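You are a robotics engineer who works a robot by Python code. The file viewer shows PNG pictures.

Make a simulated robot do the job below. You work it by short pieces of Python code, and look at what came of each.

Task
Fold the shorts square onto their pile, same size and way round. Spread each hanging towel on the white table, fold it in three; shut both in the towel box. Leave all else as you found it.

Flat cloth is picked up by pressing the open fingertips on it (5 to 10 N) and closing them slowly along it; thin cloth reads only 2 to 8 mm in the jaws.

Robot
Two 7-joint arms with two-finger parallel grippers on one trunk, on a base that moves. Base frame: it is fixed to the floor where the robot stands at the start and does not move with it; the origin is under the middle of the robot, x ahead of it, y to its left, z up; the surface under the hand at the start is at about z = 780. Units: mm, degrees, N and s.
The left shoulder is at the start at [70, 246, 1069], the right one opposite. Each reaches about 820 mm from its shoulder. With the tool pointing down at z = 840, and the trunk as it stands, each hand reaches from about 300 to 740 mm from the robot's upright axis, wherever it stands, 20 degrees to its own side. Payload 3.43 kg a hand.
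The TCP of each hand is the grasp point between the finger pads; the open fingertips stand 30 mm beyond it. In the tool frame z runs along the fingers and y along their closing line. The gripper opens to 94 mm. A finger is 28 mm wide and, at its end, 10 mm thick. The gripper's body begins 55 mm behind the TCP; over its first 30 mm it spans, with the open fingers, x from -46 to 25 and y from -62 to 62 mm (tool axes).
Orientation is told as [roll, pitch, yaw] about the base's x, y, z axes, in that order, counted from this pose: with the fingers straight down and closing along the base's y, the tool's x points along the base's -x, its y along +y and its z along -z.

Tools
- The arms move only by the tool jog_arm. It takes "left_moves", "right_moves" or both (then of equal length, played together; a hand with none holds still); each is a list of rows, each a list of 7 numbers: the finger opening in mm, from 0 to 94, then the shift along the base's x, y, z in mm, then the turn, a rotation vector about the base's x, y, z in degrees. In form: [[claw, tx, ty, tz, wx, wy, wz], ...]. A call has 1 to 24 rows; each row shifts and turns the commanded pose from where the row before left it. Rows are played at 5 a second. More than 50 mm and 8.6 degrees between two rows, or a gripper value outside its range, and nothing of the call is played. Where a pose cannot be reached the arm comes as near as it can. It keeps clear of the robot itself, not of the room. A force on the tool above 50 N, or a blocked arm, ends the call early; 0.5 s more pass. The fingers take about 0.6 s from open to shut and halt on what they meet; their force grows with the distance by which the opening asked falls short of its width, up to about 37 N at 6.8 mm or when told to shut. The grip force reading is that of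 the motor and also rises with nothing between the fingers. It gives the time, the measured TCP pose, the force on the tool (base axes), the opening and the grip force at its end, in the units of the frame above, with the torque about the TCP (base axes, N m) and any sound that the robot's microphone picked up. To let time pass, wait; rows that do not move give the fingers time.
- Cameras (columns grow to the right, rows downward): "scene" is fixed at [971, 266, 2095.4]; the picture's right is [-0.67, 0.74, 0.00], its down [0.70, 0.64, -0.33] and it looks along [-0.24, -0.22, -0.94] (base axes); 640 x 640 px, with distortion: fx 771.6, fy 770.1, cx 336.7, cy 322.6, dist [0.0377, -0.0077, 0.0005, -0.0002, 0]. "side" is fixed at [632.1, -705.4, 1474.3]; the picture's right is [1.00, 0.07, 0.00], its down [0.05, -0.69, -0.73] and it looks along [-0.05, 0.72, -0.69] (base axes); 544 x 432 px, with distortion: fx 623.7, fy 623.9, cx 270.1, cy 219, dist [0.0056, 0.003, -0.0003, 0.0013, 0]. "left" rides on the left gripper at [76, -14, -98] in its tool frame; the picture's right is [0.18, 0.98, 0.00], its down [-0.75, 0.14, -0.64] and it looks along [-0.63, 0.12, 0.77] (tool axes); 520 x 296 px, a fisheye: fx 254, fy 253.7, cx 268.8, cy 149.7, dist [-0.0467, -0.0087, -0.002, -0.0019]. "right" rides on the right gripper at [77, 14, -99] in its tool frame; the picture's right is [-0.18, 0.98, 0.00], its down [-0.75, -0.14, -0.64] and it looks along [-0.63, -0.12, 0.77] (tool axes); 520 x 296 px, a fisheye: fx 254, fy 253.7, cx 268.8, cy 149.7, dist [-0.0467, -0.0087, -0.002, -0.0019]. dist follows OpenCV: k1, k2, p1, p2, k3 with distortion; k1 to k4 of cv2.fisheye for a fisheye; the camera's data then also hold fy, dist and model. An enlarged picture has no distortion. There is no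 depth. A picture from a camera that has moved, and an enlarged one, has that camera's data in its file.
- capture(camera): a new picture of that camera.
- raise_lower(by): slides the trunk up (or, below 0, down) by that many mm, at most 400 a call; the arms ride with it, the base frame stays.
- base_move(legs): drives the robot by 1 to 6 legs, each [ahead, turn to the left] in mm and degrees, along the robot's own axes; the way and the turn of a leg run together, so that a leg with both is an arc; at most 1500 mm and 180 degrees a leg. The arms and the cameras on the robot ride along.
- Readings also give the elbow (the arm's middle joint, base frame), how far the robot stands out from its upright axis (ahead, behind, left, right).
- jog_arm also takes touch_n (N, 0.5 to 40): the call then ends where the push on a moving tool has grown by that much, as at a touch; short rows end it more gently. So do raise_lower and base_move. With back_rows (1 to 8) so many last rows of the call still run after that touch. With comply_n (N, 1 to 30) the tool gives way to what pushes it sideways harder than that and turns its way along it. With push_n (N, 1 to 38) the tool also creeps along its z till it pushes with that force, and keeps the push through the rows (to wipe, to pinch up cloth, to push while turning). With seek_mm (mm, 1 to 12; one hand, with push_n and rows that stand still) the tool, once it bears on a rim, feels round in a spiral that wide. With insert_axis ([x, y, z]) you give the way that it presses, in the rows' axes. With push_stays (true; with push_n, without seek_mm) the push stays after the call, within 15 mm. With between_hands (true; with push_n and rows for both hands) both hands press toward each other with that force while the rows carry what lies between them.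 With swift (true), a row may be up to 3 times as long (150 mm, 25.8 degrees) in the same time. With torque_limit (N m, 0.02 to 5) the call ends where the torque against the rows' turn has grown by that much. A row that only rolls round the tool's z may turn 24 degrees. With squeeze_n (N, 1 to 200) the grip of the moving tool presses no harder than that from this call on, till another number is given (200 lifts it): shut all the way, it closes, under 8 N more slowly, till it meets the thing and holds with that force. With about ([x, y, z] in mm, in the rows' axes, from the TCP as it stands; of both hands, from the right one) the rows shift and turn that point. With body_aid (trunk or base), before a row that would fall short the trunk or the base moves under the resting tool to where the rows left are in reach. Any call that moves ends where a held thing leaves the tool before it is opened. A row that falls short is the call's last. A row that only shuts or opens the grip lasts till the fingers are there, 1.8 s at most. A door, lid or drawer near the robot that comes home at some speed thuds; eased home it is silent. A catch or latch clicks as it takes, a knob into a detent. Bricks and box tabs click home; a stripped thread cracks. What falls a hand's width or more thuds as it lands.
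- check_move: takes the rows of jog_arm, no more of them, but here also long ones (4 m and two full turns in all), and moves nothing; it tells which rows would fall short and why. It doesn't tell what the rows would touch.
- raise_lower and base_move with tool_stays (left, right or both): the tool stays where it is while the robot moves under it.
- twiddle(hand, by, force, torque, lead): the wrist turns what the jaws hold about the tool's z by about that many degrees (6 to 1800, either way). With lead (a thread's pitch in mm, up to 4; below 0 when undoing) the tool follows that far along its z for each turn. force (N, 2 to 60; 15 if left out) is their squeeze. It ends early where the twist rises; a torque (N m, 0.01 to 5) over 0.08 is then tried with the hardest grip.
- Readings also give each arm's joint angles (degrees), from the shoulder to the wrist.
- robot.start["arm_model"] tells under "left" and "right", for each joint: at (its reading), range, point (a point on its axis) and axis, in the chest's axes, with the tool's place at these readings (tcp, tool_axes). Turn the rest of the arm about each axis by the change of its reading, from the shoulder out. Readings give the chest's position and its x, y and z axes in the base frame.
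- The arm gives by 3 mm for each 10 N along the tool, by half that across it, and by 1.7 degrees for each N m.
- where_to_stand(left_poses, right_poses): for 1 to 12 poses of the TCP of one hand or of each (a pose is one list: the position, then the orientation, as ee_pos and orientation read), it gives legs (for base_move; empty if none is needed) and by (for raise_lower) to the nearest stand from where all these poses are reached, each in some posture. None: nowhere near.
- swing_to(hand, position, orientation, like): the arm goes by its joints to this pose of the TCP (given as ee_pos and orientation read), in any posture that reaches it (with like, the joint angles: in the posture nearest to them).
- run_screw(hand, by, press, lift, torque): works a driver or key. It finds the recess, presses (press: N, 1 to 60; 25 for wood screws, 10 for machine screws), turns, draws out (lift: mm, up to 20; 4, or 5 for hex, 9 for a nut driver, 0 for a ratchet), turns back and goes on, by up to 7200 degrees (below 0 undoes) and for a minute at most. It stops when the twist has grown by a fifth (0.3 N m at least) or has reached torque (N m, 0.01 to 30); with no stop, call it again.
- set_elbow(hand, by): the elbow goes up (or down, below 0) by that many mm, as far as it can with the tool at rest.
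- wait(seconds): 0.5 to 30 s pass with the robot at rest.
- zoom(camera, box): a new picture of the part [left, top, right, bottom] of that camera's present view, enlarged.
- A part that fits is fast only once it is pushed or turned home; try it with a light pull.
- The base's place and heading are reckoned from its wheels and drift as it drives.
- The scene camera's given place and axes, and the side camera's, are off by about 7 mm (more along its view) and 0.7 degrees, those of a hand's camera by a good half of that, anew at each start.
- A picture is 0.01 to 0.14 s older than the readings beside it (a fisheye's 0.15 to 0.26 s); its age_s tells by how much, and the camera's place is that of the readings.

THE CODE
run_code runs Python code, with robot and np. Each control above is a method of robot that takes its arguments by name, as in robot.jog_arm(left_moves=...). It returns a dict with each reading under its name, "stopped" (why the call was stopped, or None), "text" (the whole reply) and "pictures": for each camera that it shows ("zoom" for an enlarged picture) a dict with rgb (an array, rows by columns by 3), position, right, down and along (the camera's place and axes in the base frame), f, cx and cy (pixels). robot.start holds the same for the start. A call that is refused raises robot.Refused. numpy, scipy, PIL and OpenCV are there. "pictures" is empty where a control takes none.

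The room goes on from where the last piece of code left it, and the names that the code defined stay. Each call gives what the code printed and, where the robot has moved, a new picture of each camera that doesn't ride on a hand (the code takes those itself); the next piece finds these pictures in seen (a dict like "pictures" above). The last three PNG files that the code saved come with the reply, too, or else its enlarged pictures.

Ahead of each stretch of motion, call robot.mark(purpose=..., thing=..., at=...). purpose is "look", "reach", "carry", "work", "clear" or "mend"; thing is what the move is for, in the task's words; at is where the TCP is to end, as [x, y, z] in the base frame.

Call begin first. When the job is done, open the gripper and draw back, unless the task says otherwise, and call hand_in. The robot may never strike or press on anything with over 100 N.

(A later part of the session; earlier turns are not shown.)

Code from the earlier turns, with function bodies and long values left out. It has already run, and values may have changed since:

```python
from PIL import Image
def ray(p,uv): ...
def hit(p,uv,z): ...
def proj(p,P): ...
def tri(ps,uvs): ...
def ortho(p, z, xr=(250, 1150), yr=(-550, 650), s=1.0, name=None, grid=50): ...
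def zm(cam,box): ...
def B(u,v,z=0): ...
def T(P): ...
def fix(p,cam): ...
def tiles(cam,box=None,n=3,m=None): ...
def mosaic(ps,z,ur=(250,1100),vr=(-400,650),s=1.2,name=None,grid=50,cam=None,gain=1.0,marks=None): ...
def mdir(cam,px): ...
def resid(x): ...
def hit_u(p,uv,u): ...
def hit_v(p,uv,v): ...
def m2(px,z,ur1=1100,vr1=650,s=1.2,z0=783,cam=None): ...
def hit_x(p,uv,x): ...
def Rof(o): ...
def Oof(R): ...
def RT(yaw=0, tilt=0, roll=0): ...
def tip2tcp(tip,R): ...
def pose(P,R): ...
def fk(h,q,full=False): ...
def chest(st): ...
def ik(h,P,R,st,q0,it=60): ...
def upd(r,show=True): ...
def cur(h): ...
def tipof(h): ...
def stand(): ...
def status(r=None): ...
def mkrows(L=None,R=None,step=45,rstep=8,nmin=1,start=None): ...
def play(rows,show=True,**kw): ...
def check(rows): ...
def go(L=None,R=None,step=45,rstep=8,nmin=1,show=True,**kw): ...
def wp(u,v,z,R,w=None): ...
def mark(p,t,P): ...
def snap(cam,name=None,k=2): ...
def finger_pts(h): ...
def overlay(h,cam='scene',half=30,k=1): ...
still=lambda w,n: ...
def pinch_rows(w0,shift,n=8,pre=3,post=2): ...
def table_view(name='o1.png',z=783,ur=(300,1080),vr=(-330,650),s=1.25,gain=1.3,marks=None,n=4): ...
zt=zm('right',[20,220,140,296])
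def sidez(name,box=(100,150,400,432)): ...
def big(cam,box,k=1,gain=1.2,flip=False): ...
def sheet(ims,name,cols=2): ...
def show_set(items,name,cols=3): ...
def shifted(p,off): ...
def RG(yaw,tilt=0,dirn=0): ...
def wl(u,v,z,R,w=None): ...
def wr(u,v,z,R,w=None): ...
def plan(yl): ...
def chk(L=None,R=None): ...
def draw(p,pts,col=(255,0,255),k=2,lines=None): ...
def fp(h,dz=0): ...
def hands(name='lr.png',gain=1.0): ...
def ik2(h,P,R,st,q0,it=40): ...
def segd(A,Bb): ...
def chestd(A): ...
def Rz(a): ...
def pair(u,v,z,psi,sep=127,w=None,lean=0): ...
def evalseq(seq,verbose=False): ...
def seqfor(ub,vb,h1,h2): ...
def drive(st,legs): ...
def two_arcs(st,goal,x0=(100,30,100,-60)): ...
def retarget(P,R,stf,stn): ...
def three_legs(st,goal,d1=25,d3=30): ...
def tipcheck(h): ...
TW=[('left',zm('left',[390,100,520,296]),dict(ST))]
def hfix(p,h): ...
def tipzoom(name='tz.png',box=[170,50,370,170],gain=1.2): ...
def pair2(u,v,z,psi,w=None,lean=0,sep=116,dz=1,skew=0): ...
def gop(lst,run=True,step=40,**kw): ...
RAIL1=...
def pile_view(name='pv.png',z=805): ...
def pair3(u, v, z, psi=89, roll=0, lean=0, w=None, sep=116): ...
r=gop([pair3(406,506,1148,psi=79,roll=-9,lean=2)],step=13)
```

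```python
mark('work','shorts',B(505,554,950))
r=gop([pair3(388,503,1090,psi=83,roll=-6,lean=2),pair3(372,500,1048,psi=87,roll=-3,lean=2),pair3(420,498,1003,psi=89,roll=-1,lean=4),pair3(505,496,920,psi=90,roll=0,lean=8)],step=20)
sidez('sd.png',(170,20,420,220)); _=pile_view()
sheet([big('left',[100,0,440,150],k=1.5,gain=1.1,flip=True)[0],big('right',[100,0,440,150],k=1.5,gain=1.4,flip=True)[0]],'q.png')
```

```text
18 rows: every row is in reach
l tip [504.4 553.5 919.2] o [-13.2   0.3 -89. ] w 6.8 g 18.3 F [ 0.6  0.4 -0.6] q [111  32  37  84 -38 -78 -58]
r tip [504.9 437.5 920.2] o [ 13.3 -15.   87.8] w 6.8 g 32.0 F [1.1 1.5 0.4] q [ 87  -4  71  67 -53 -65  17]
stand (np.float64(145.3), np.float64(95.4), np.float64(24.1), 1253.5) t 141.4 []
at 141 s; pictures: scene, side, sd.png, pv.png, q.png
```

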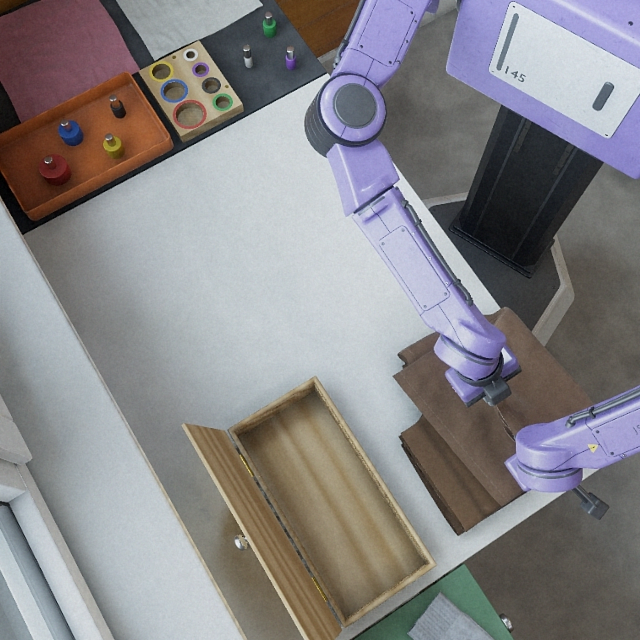

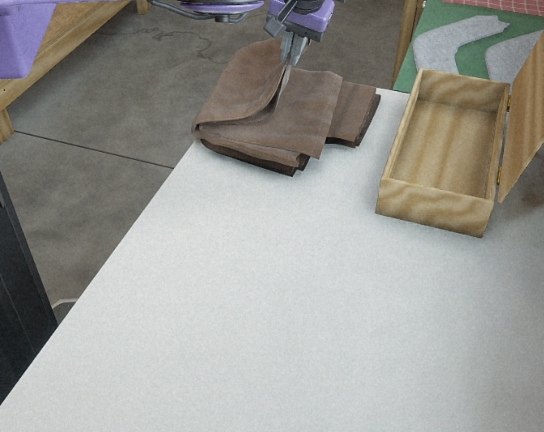

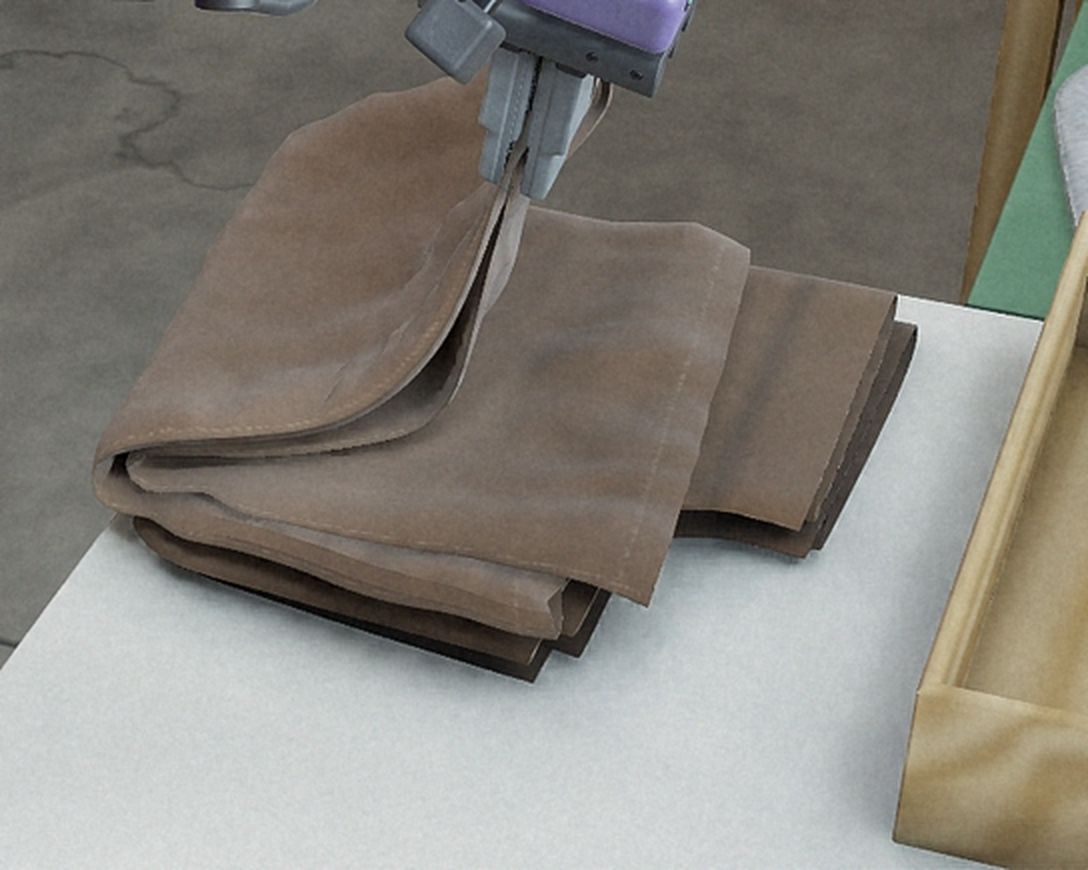

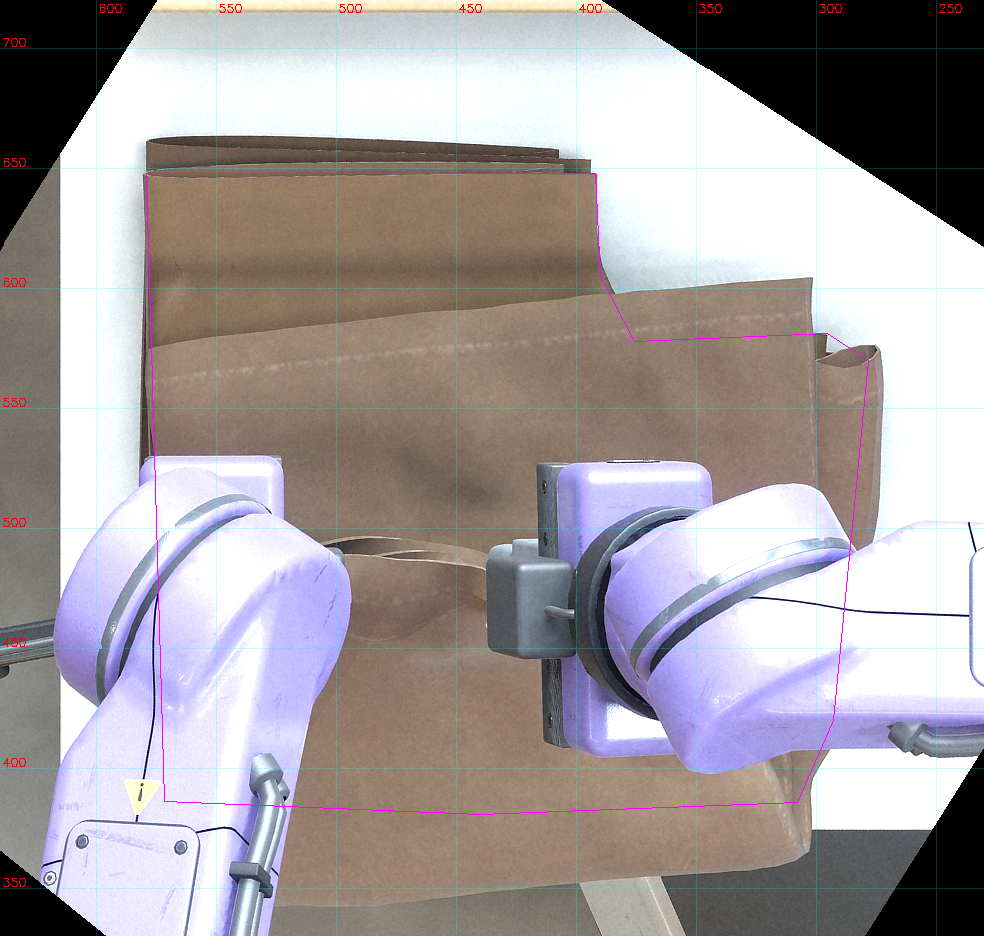

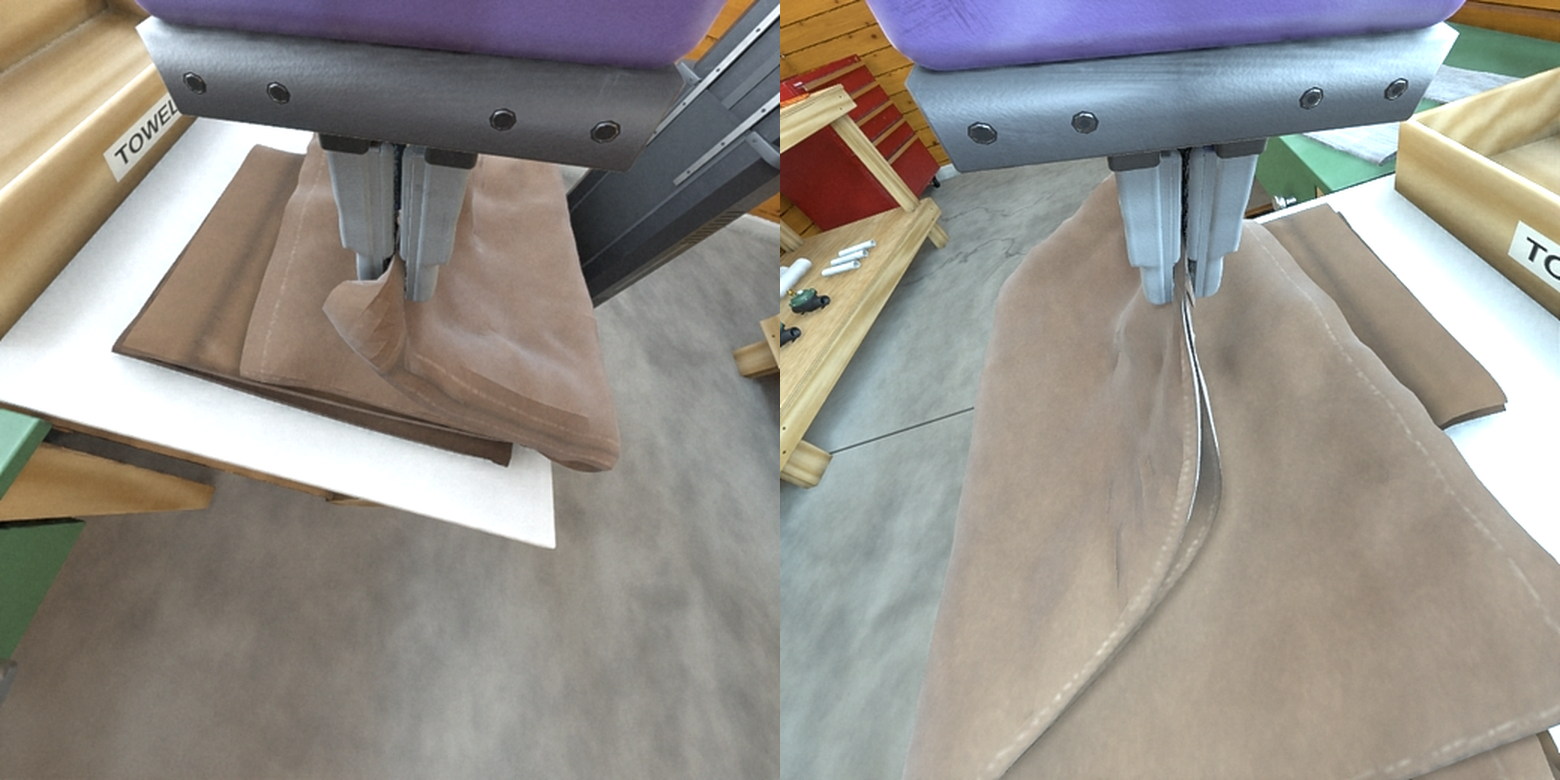

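```python
for ln in (4,8,12):
    a=[pair3(598,496,822,psi=89,roll=0,lean=ln)]
    print(ln); chk([x for x,y in a],[y for x,y in a])
```

```text
4
1 every row is in reach
8
1 every row is in reach
12
1 left hand would fall short: row 1 (row 1: the arm is stretched; short by 6.0 mm and 0.0 degrees; the last pose is in reach with the trunk moved by -50.0 mm; with body_aid the robot looks for a place from which the rows are in reach)
right hand would fall short: row 1 (row 1: the arm is stretched; short by 17.0 mm and 1.0 degrees; the last pose is in reach with the trunk moved by -50.0 mm; with body_aid the robot looks for a place from which the rows are in reach)
at 141 s; pictures: scene, side
```

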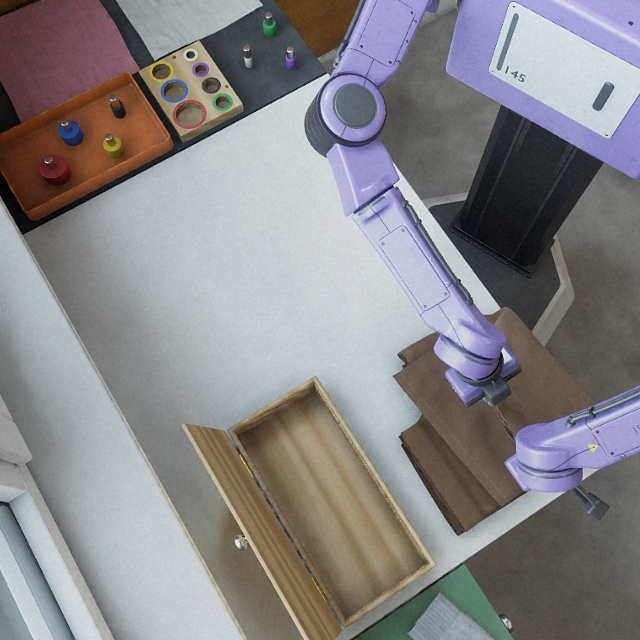

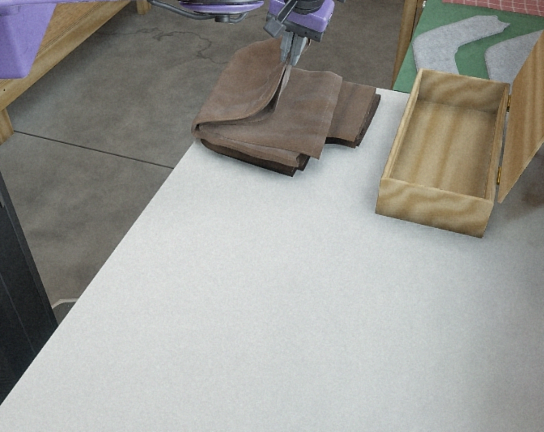

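```python
mark('work','shorts',B(598,554,856))
r=gop([pair3(560,496,880,psi=88,roll=0,lean=8),pair3(596,496,826,psi=87,roll=0,lean=7)],step=18)
sidez('sd.png',(170,20,420,220)); _=pile_view(z=820)
sheet([big('left',[100,0,440,150],k=1.5,gain=1.1,flip=True)[0],big('right',[100,0,440,150],k=1.5,gain=1.4,flip=True)[0]],'q.png')
```

```text
8 rows: every row is in reach
l tip [598.7 553.5 826.3] o [-11.7   0.1 -92. ] w 6.8 g 18.7 F [-0.5 -0.1  0. ] q [ 84  11  44  37 -30 -83 -74]
r tip [592.6 438.2 828. ] o [ 12.8 -14.5  84.7] w 6.8 g 31.5 F [1.3 0.7 2.1] q [ 71 -16  71  26 -48 -69  -7]
stand (np.float64(144.6), np.float64(95.0), np.float64(24.1), 1253.5) t 143.6 []
at 144 s; pictures: scene, side, sd.png, pv.png, q.png
```

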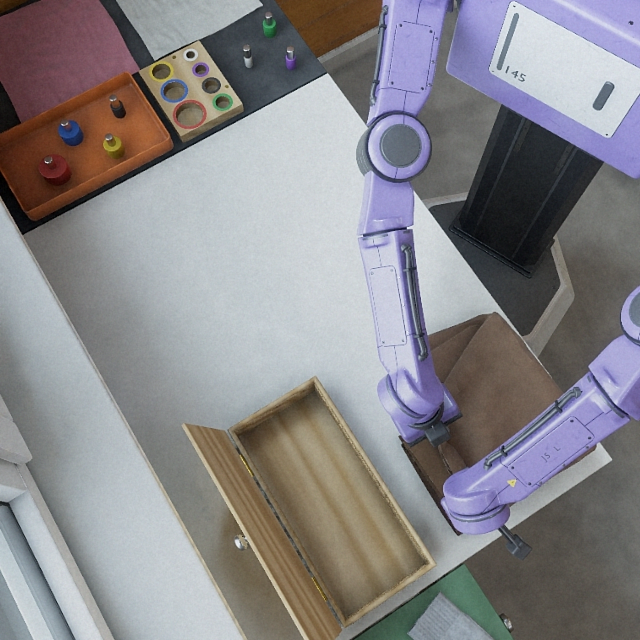

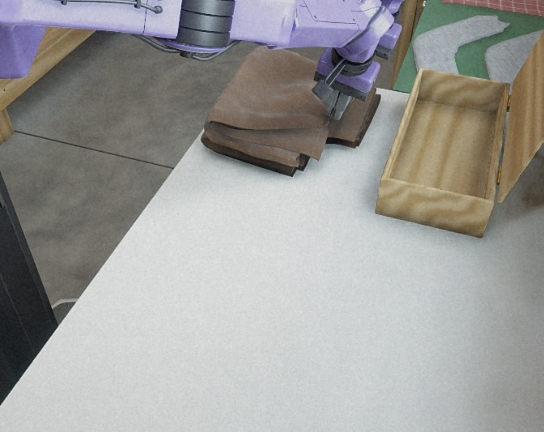

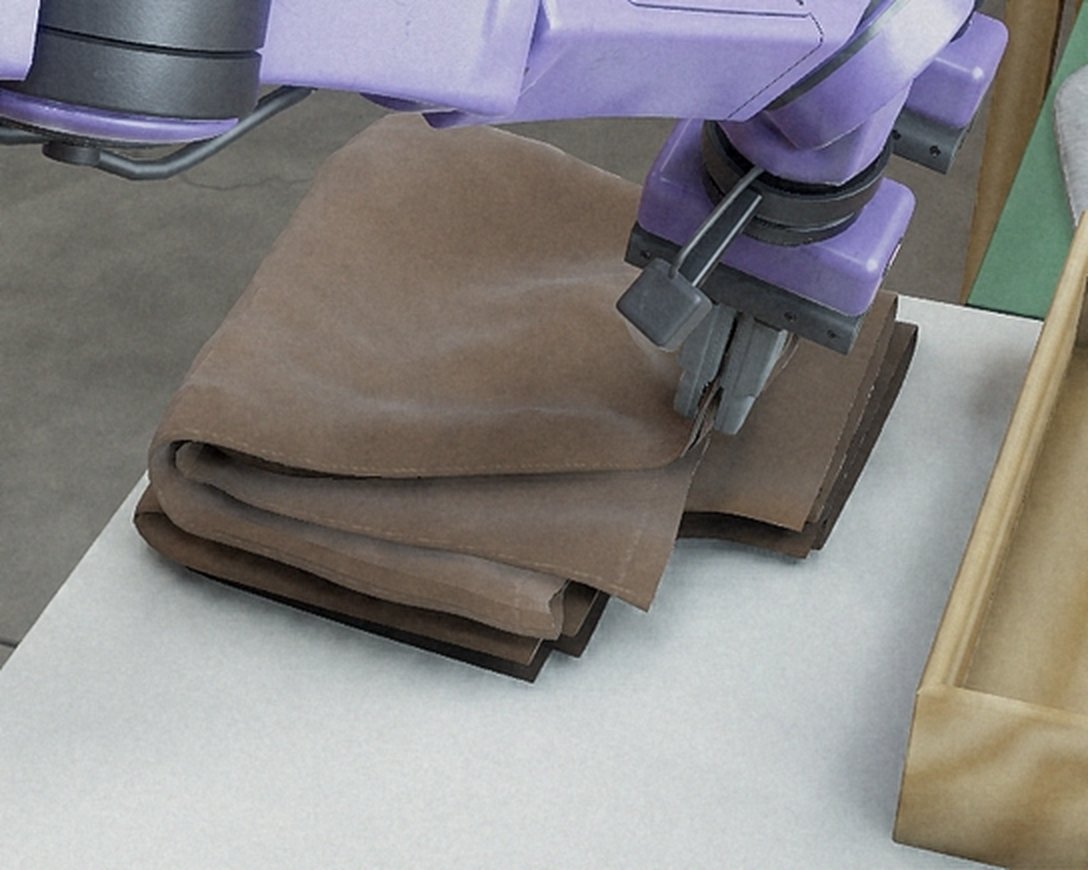

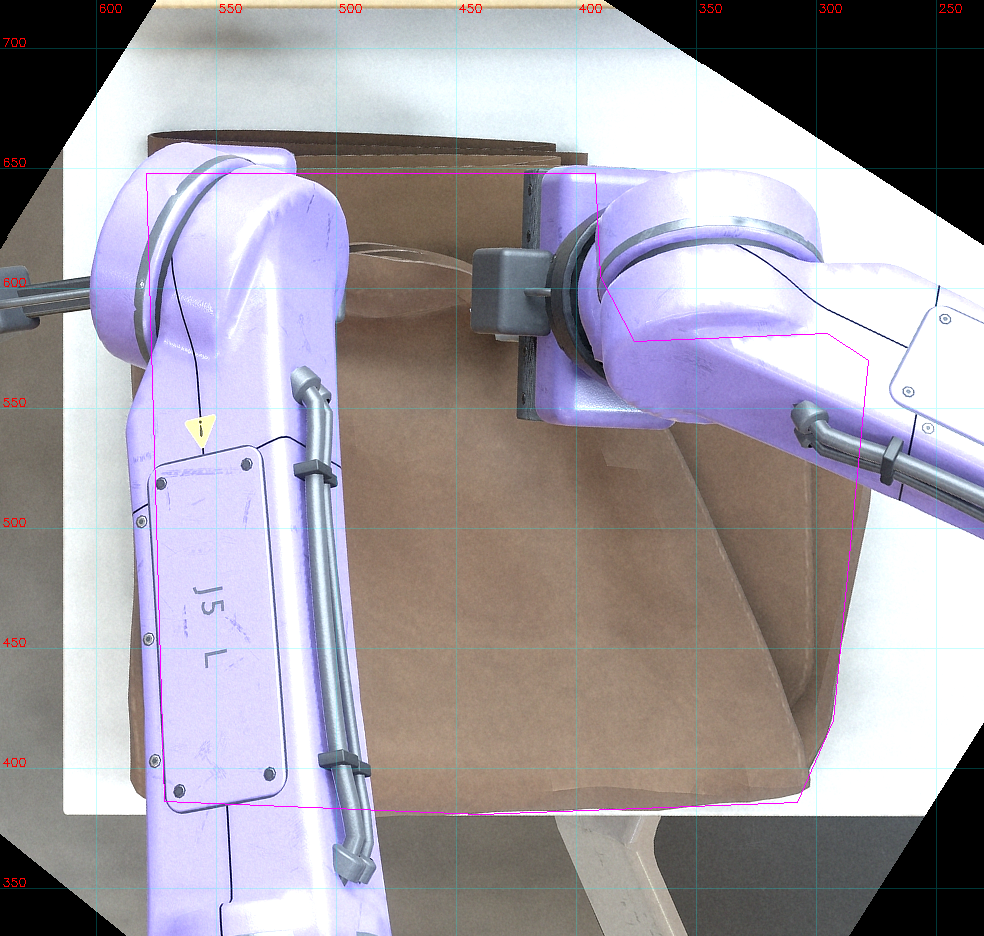

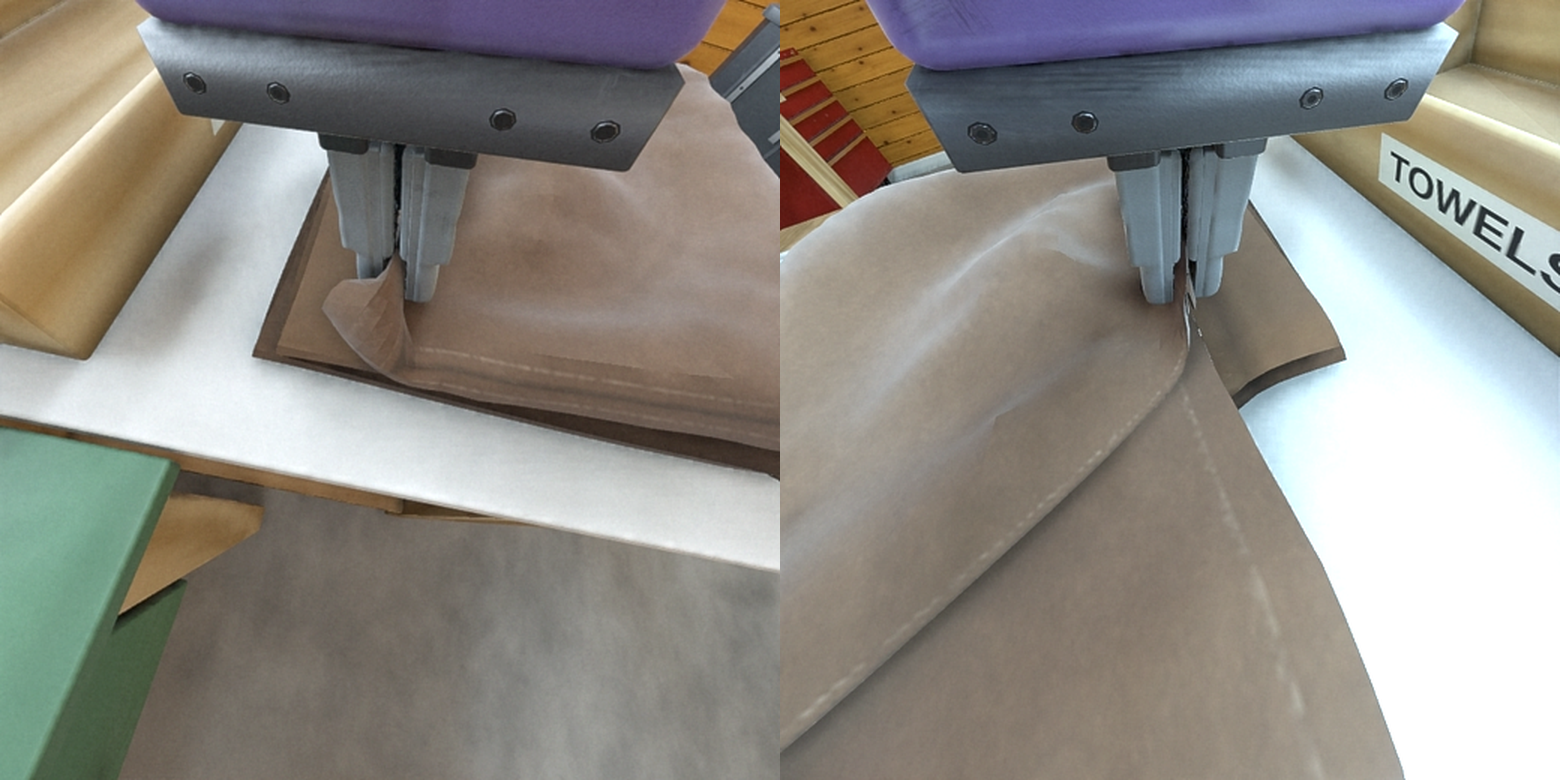

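```python
mark('clear','shorts',B(615,554,930))
r=gop([pair3(606,496,827,psi=87,lean=3,w=28),pair3(624,496,830,psi=87,lean=-3,w=60),pair3(634,496,850,psi=87,lean=-8,w=66),pair3(600,490,930,psi=87,lean=-10,w=66)],step=22)
sidez('sd.png',(170,20,420,220)); _=pile_view(z=820)
sheet([big('left',[100,0,440,150],k=1.5,gain=1.1,flip=True)[0],big('right',[100,0,440,150],k=1.5,gain=1.4,flip=True)[0]],'q.png')
```

```text
7 rows: every row is in reach
l tip [604.4 548.4 929.2] o [  4.8  -0.2 -92. ] w 65.9 g 0.1 F [ 0.1 -0.2  0. ] q [108  28  41  76 -45 -62 -67]
r tip [597.5 432.4 930.1] o [ -5.4 -14.8  89.2] w 66.3 g 0.0 F [1.1 0.  0.8] q [ 95  -6  62  65 -63 -61  22]
stand (np.float64(145.5), np.float64(95.3), np.float64(24.1), 1254.0) t 145.8 []
at 146 s; pictures: scene, side, sd.png, pv.png, q.png
```

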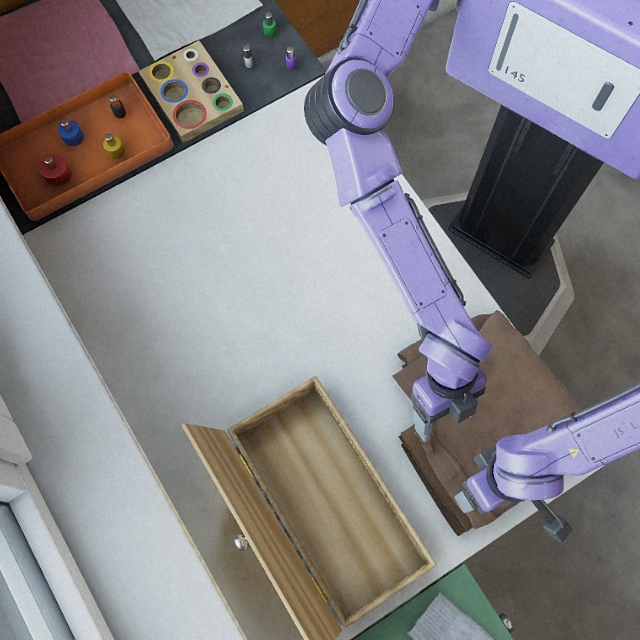

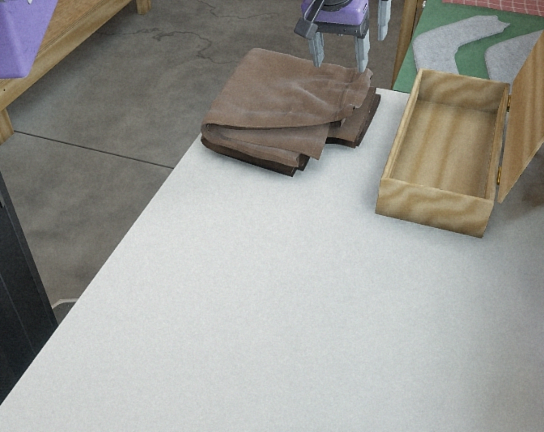

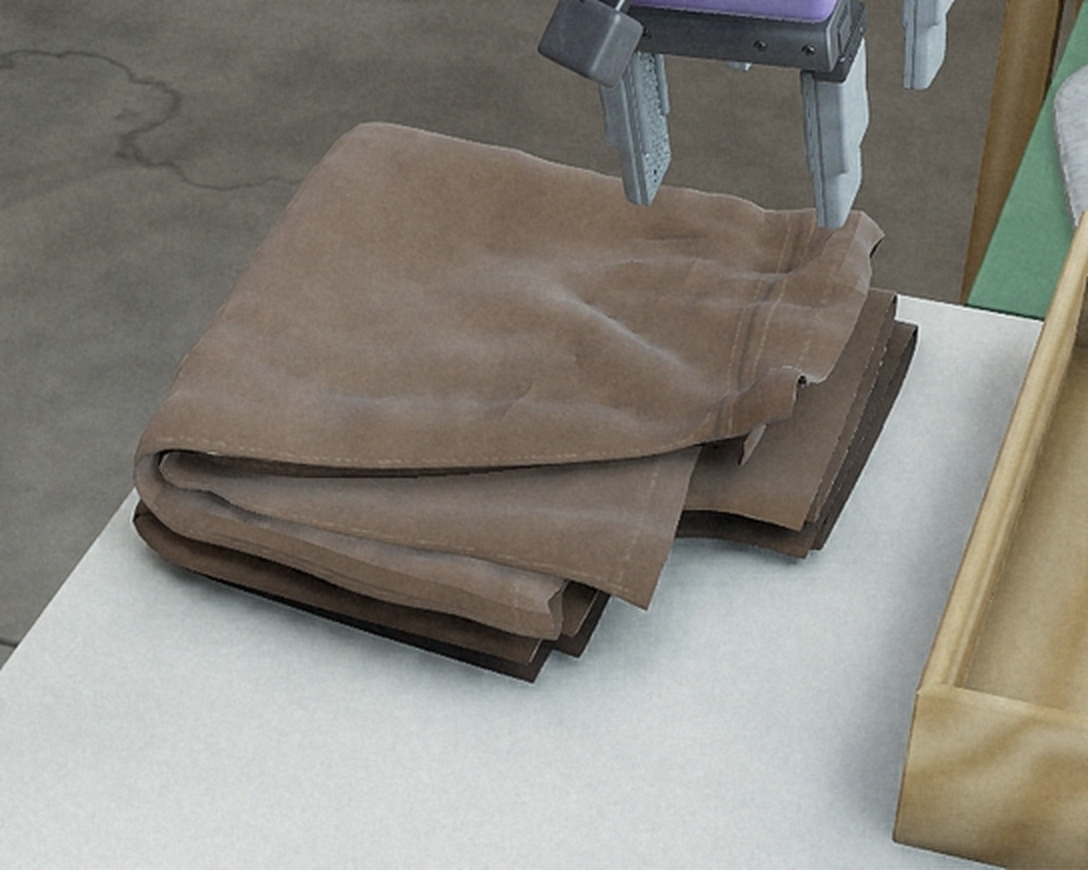

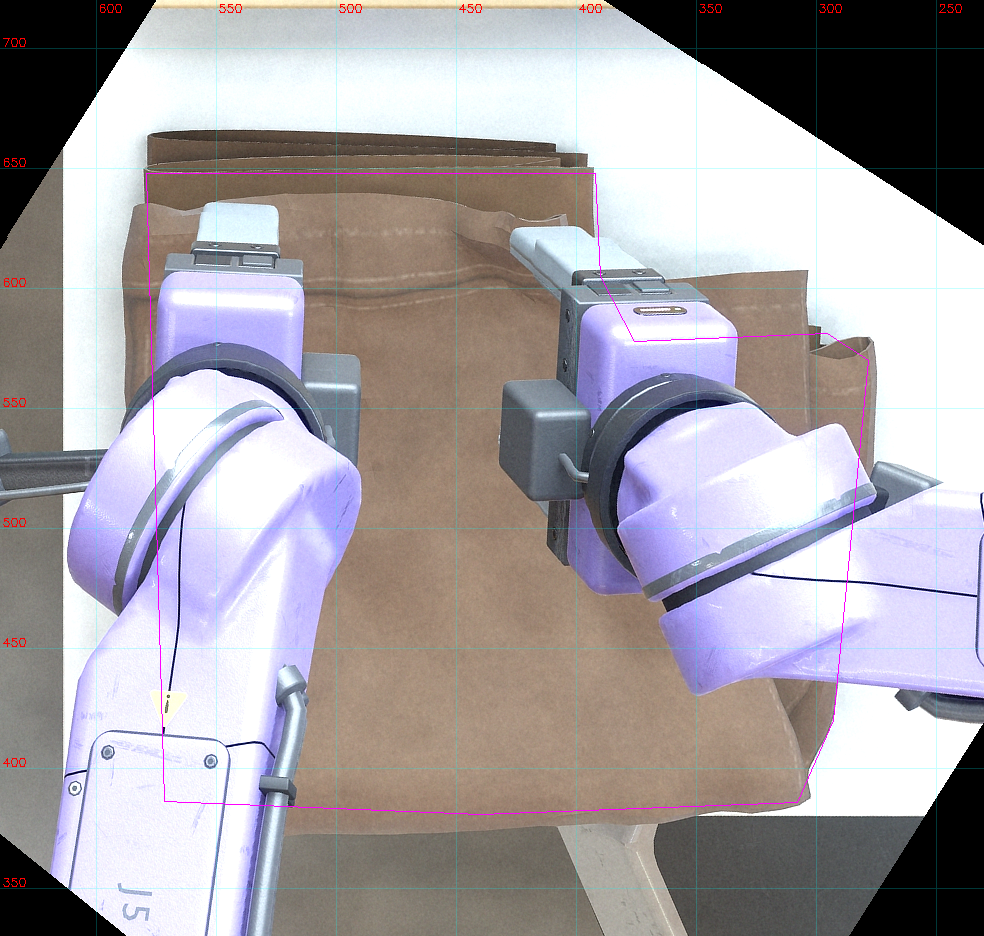

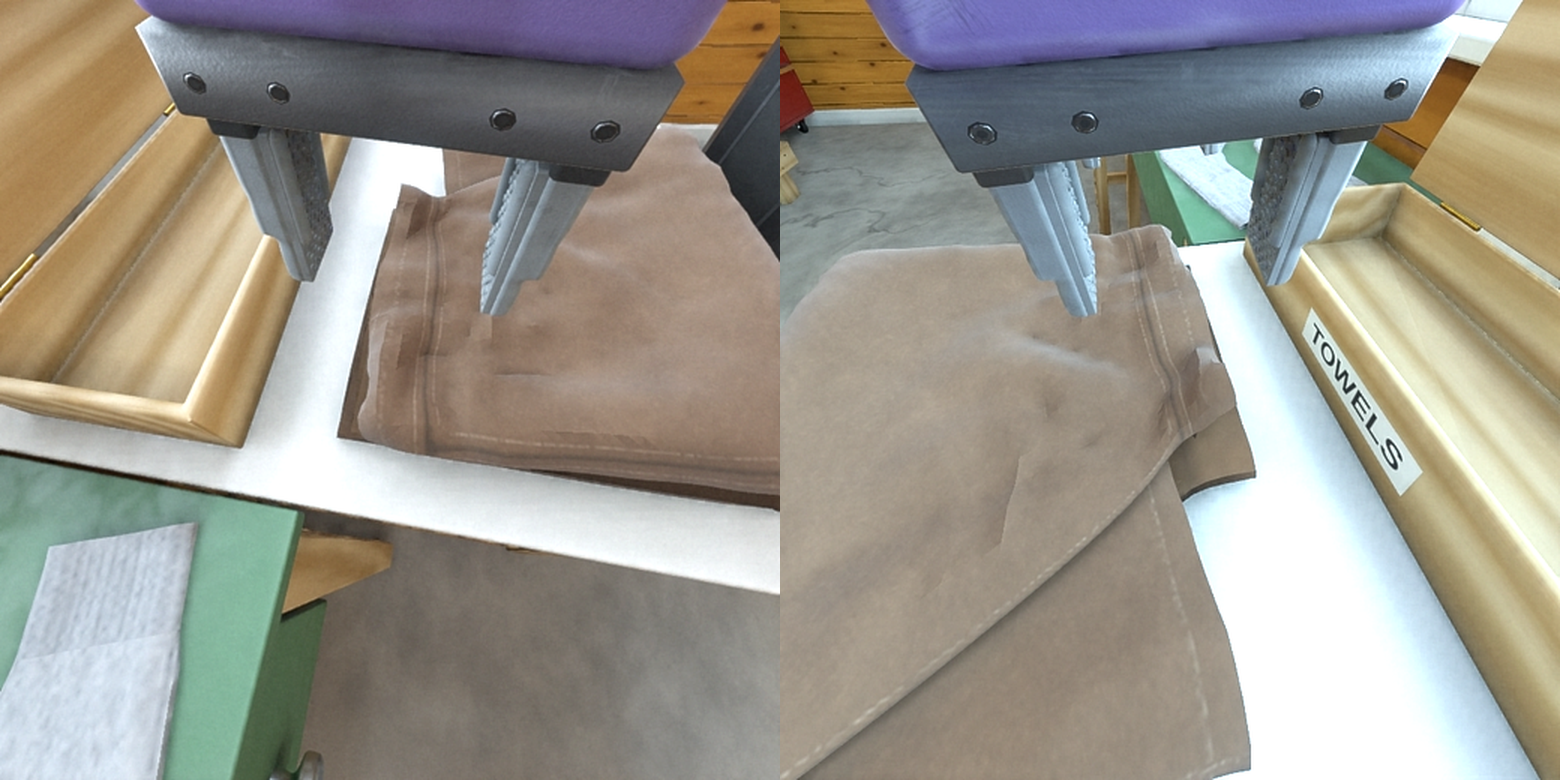

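```python
ps=show_set([('side',[310,55,390,135],1.2),('left',[230,20,330,110],1.1),('right',[150,10,280,110],1.4)],'q.png')
tsd=tiles('side',box=[190,30,400,190],n=2); tsc=tiles('scene',box=[370,290,620,550],n=2)
a=mosaic(tsd,825,ur=(350,680),vr=(250,630),s=2.2,cam='side',gain=1.2); b=mosaic(tsc,825,ur=(350,680),vr=(250,630),s=2.2,cam='scene',gain=1.4)
Image.fromarray(np.hstack([a,b])).save('m.png')
```

```text
at 146 s; pictures: q.png, m.png
```

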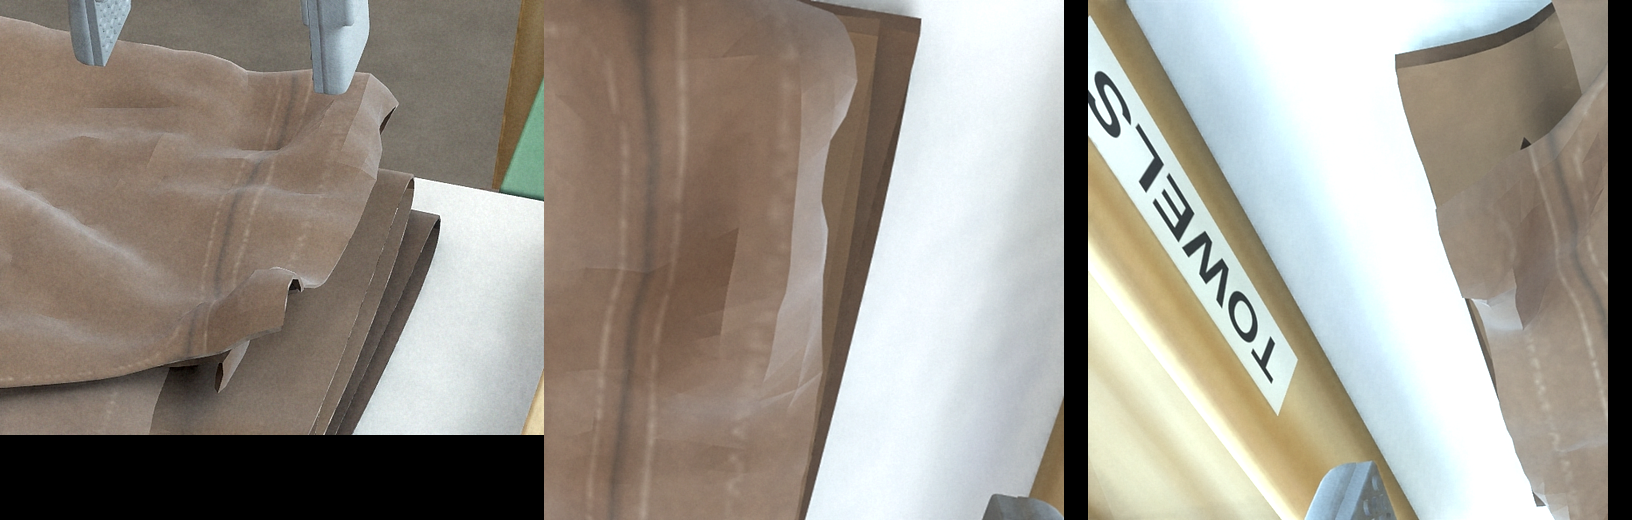

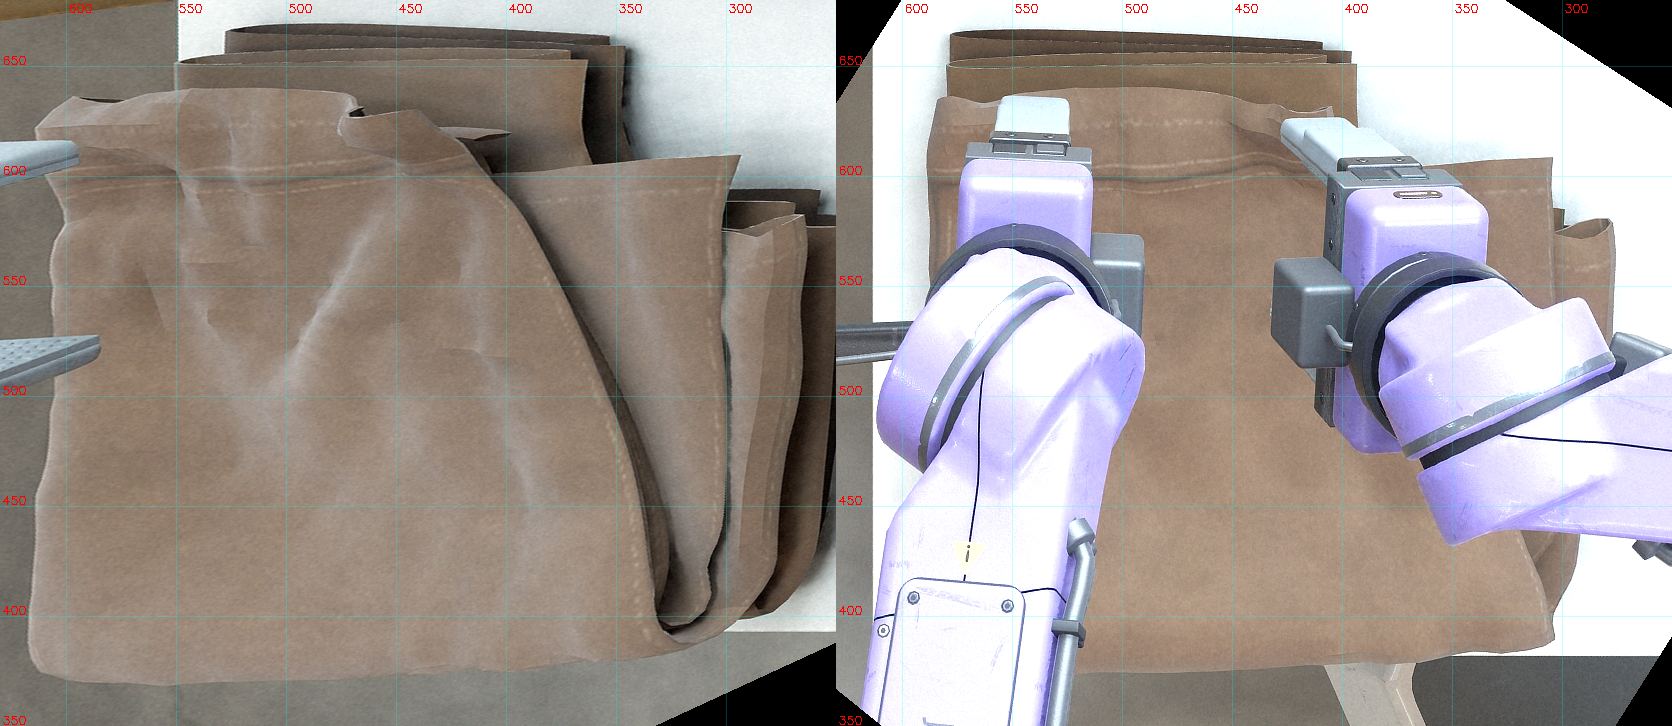

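```python
mark('work','shorts',B(622,554,845))
gop([pair3(612,494,865,psi=89,lean=-8,w=8,sep=122)],step=25,show=False)
r=gop([pair3(618,494,830,psi=89,lean=-7,w=8,sep=122),pair3(624,494,804,psi=89,lean=-7,w=8,sep=122)],step=5,touch_n=6)
sidez('sd0.png',(170,20,420,220))
mark('clear','shorts',B(600,554,950))
gop([pair3(622,494,850,psi=89,lean=-8,w=8,sep=122),pair3(590,490,930,psi=89,lean=-10,w=30,sep=130)],step=35)
sidez('sd.png',(170,20,420,220))
```

```text
3 rows: every row is in reach
14 rows: every row is in reach
l tip [625.  554.8 806.3] o [  2.   -0.5 -89.7] w 7.2 g 1.0 F [-0.2 -0.2  4.3] q [ 86  16  44  47 -39 -61 -77]
r tip [623.2 432.7 807.5] o [ -2.  -15.1  90.5] w 7.4 g 0.4 F [0.3 0.2 5.7] q [ 74 -14  61  35 -60 -56  -3]
stand (np.float64(144.3), np.float64(94.6), np.float64(24.1), 1254.0) t 150.5 []
5 rows: every row is in reach
l tip [590.8 555.1 927.4] o [  4.9  -0.1 -90.1] w 30.2 g 0.0 F [-0.   0.1 -0.1] q [110  30  39  79 -46 -60 -66]
r tip [588.9 425.1 928.3] o [ -5.3 -14.4  91.2] w 30.4 g 0.1 F [ 1.4 -0.1  0.4] q [ 96  -5  61  68 -64 -60  21]
stand (np.float64(145.2), np.float64(95.4), np.float64(24.1), 1256.2) t 152.2 []
at 152 s; pictures: scene, side, sd0.png, sd.png
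```

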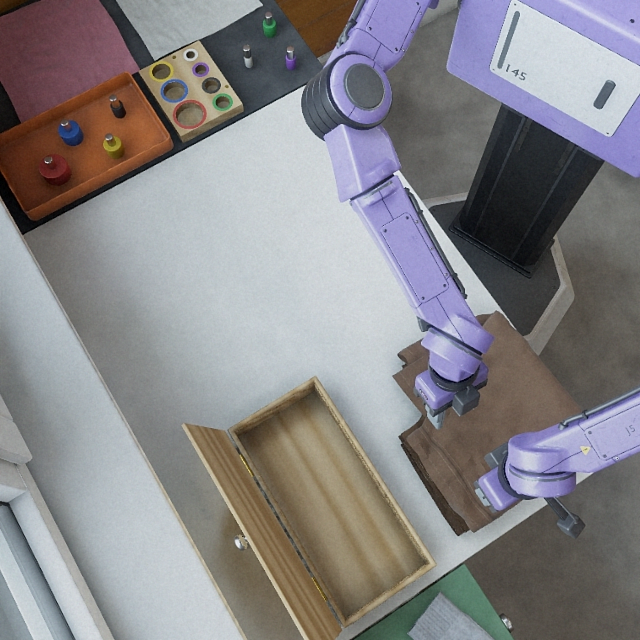

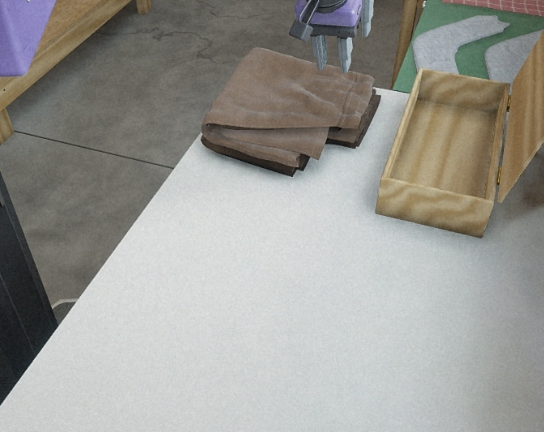

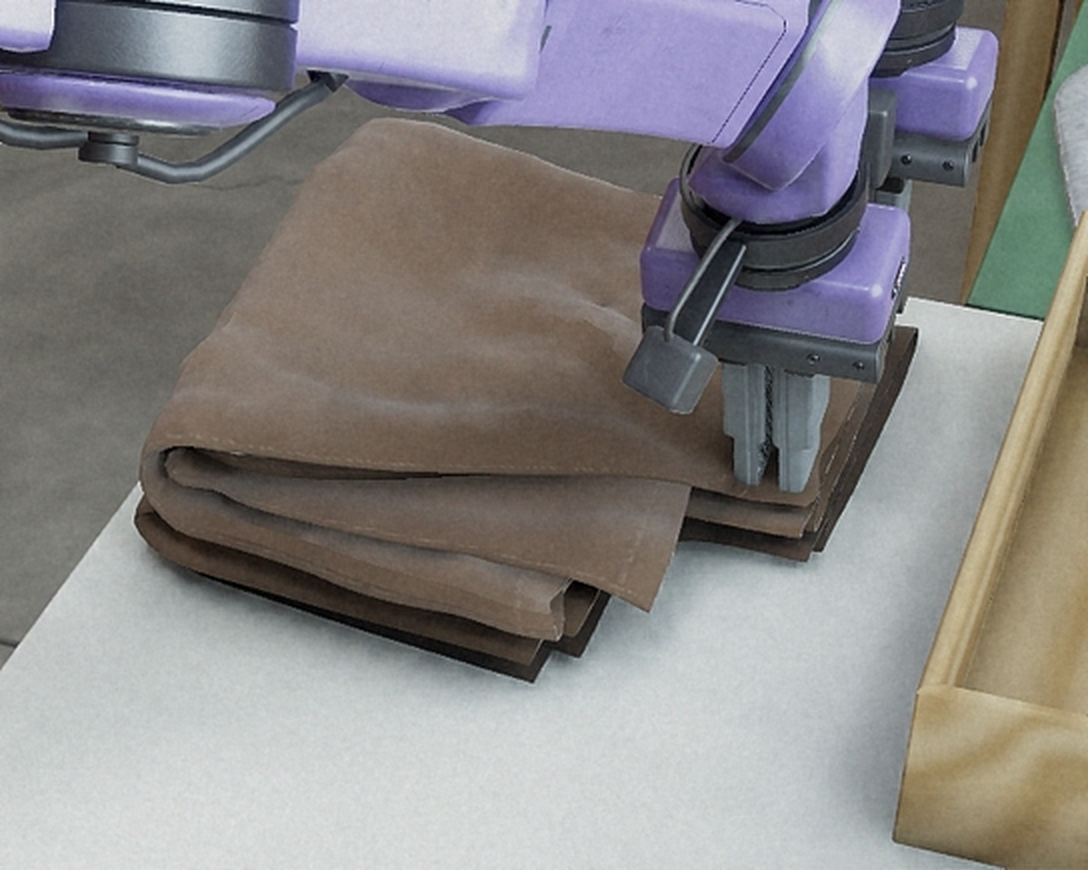

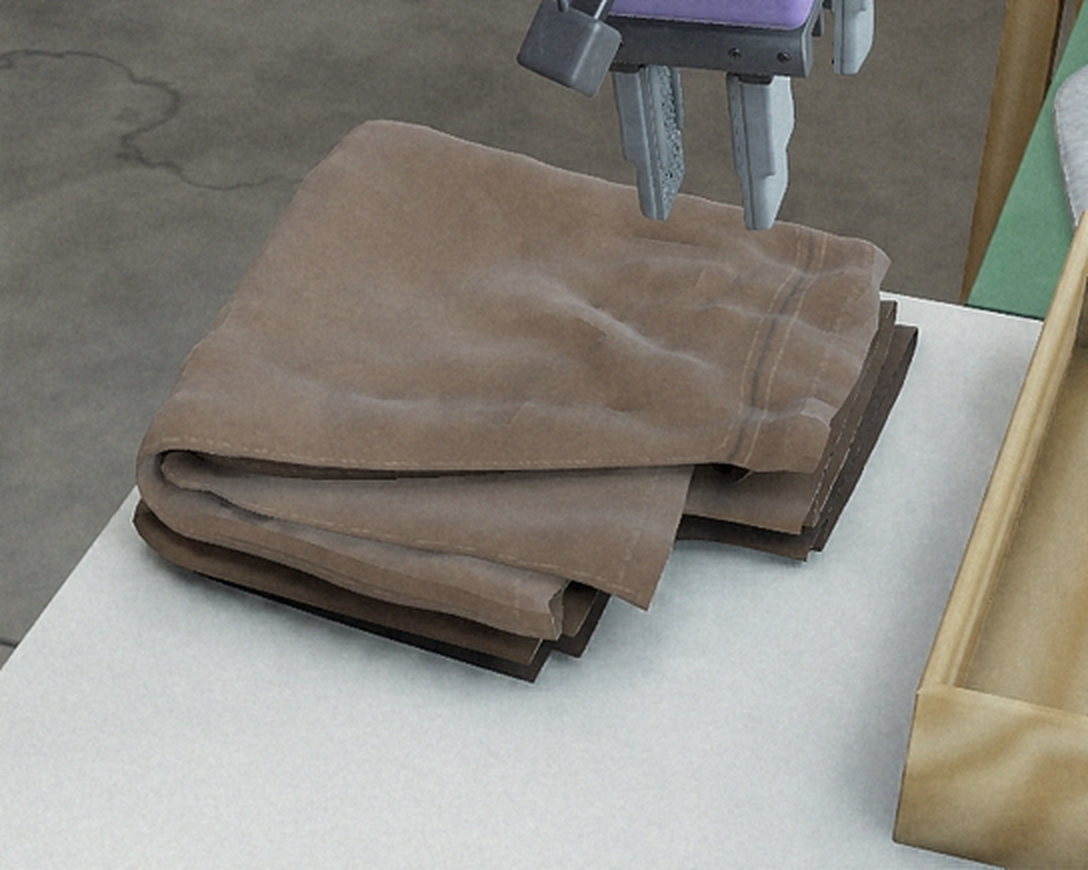

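```python
A=shifted(RAIL1['left'],B(-8,-16,3)); Bq=shifted(RAIL1['right'],B(-8,-16,3)); C=shifted(TW[0][1],B(-8,-16,3)); D=shifted(zt,B(-3,-9,3)); E=shifted(RAIL1['left2'],B(-8,-16,3))
up=lambda p,k=2: np.array(Image.fromarray(p['rgb']).resize((520*k,520*k),Image.LANCZOS))
sheet([up(A),up(Bq)],'r1.png'); sheet([up(C),up(D)],'r2.png')
for p in (A,Bq,C,D): print(T(p['position']).round())
```

```text
[ 693.  -98. 1410.]
[ 380.  -97. 1386.]
[ 733. -216. 1036.]
[ 411. -189.  865.]
at 152 s; pictures: none, as the robot has not moved
```

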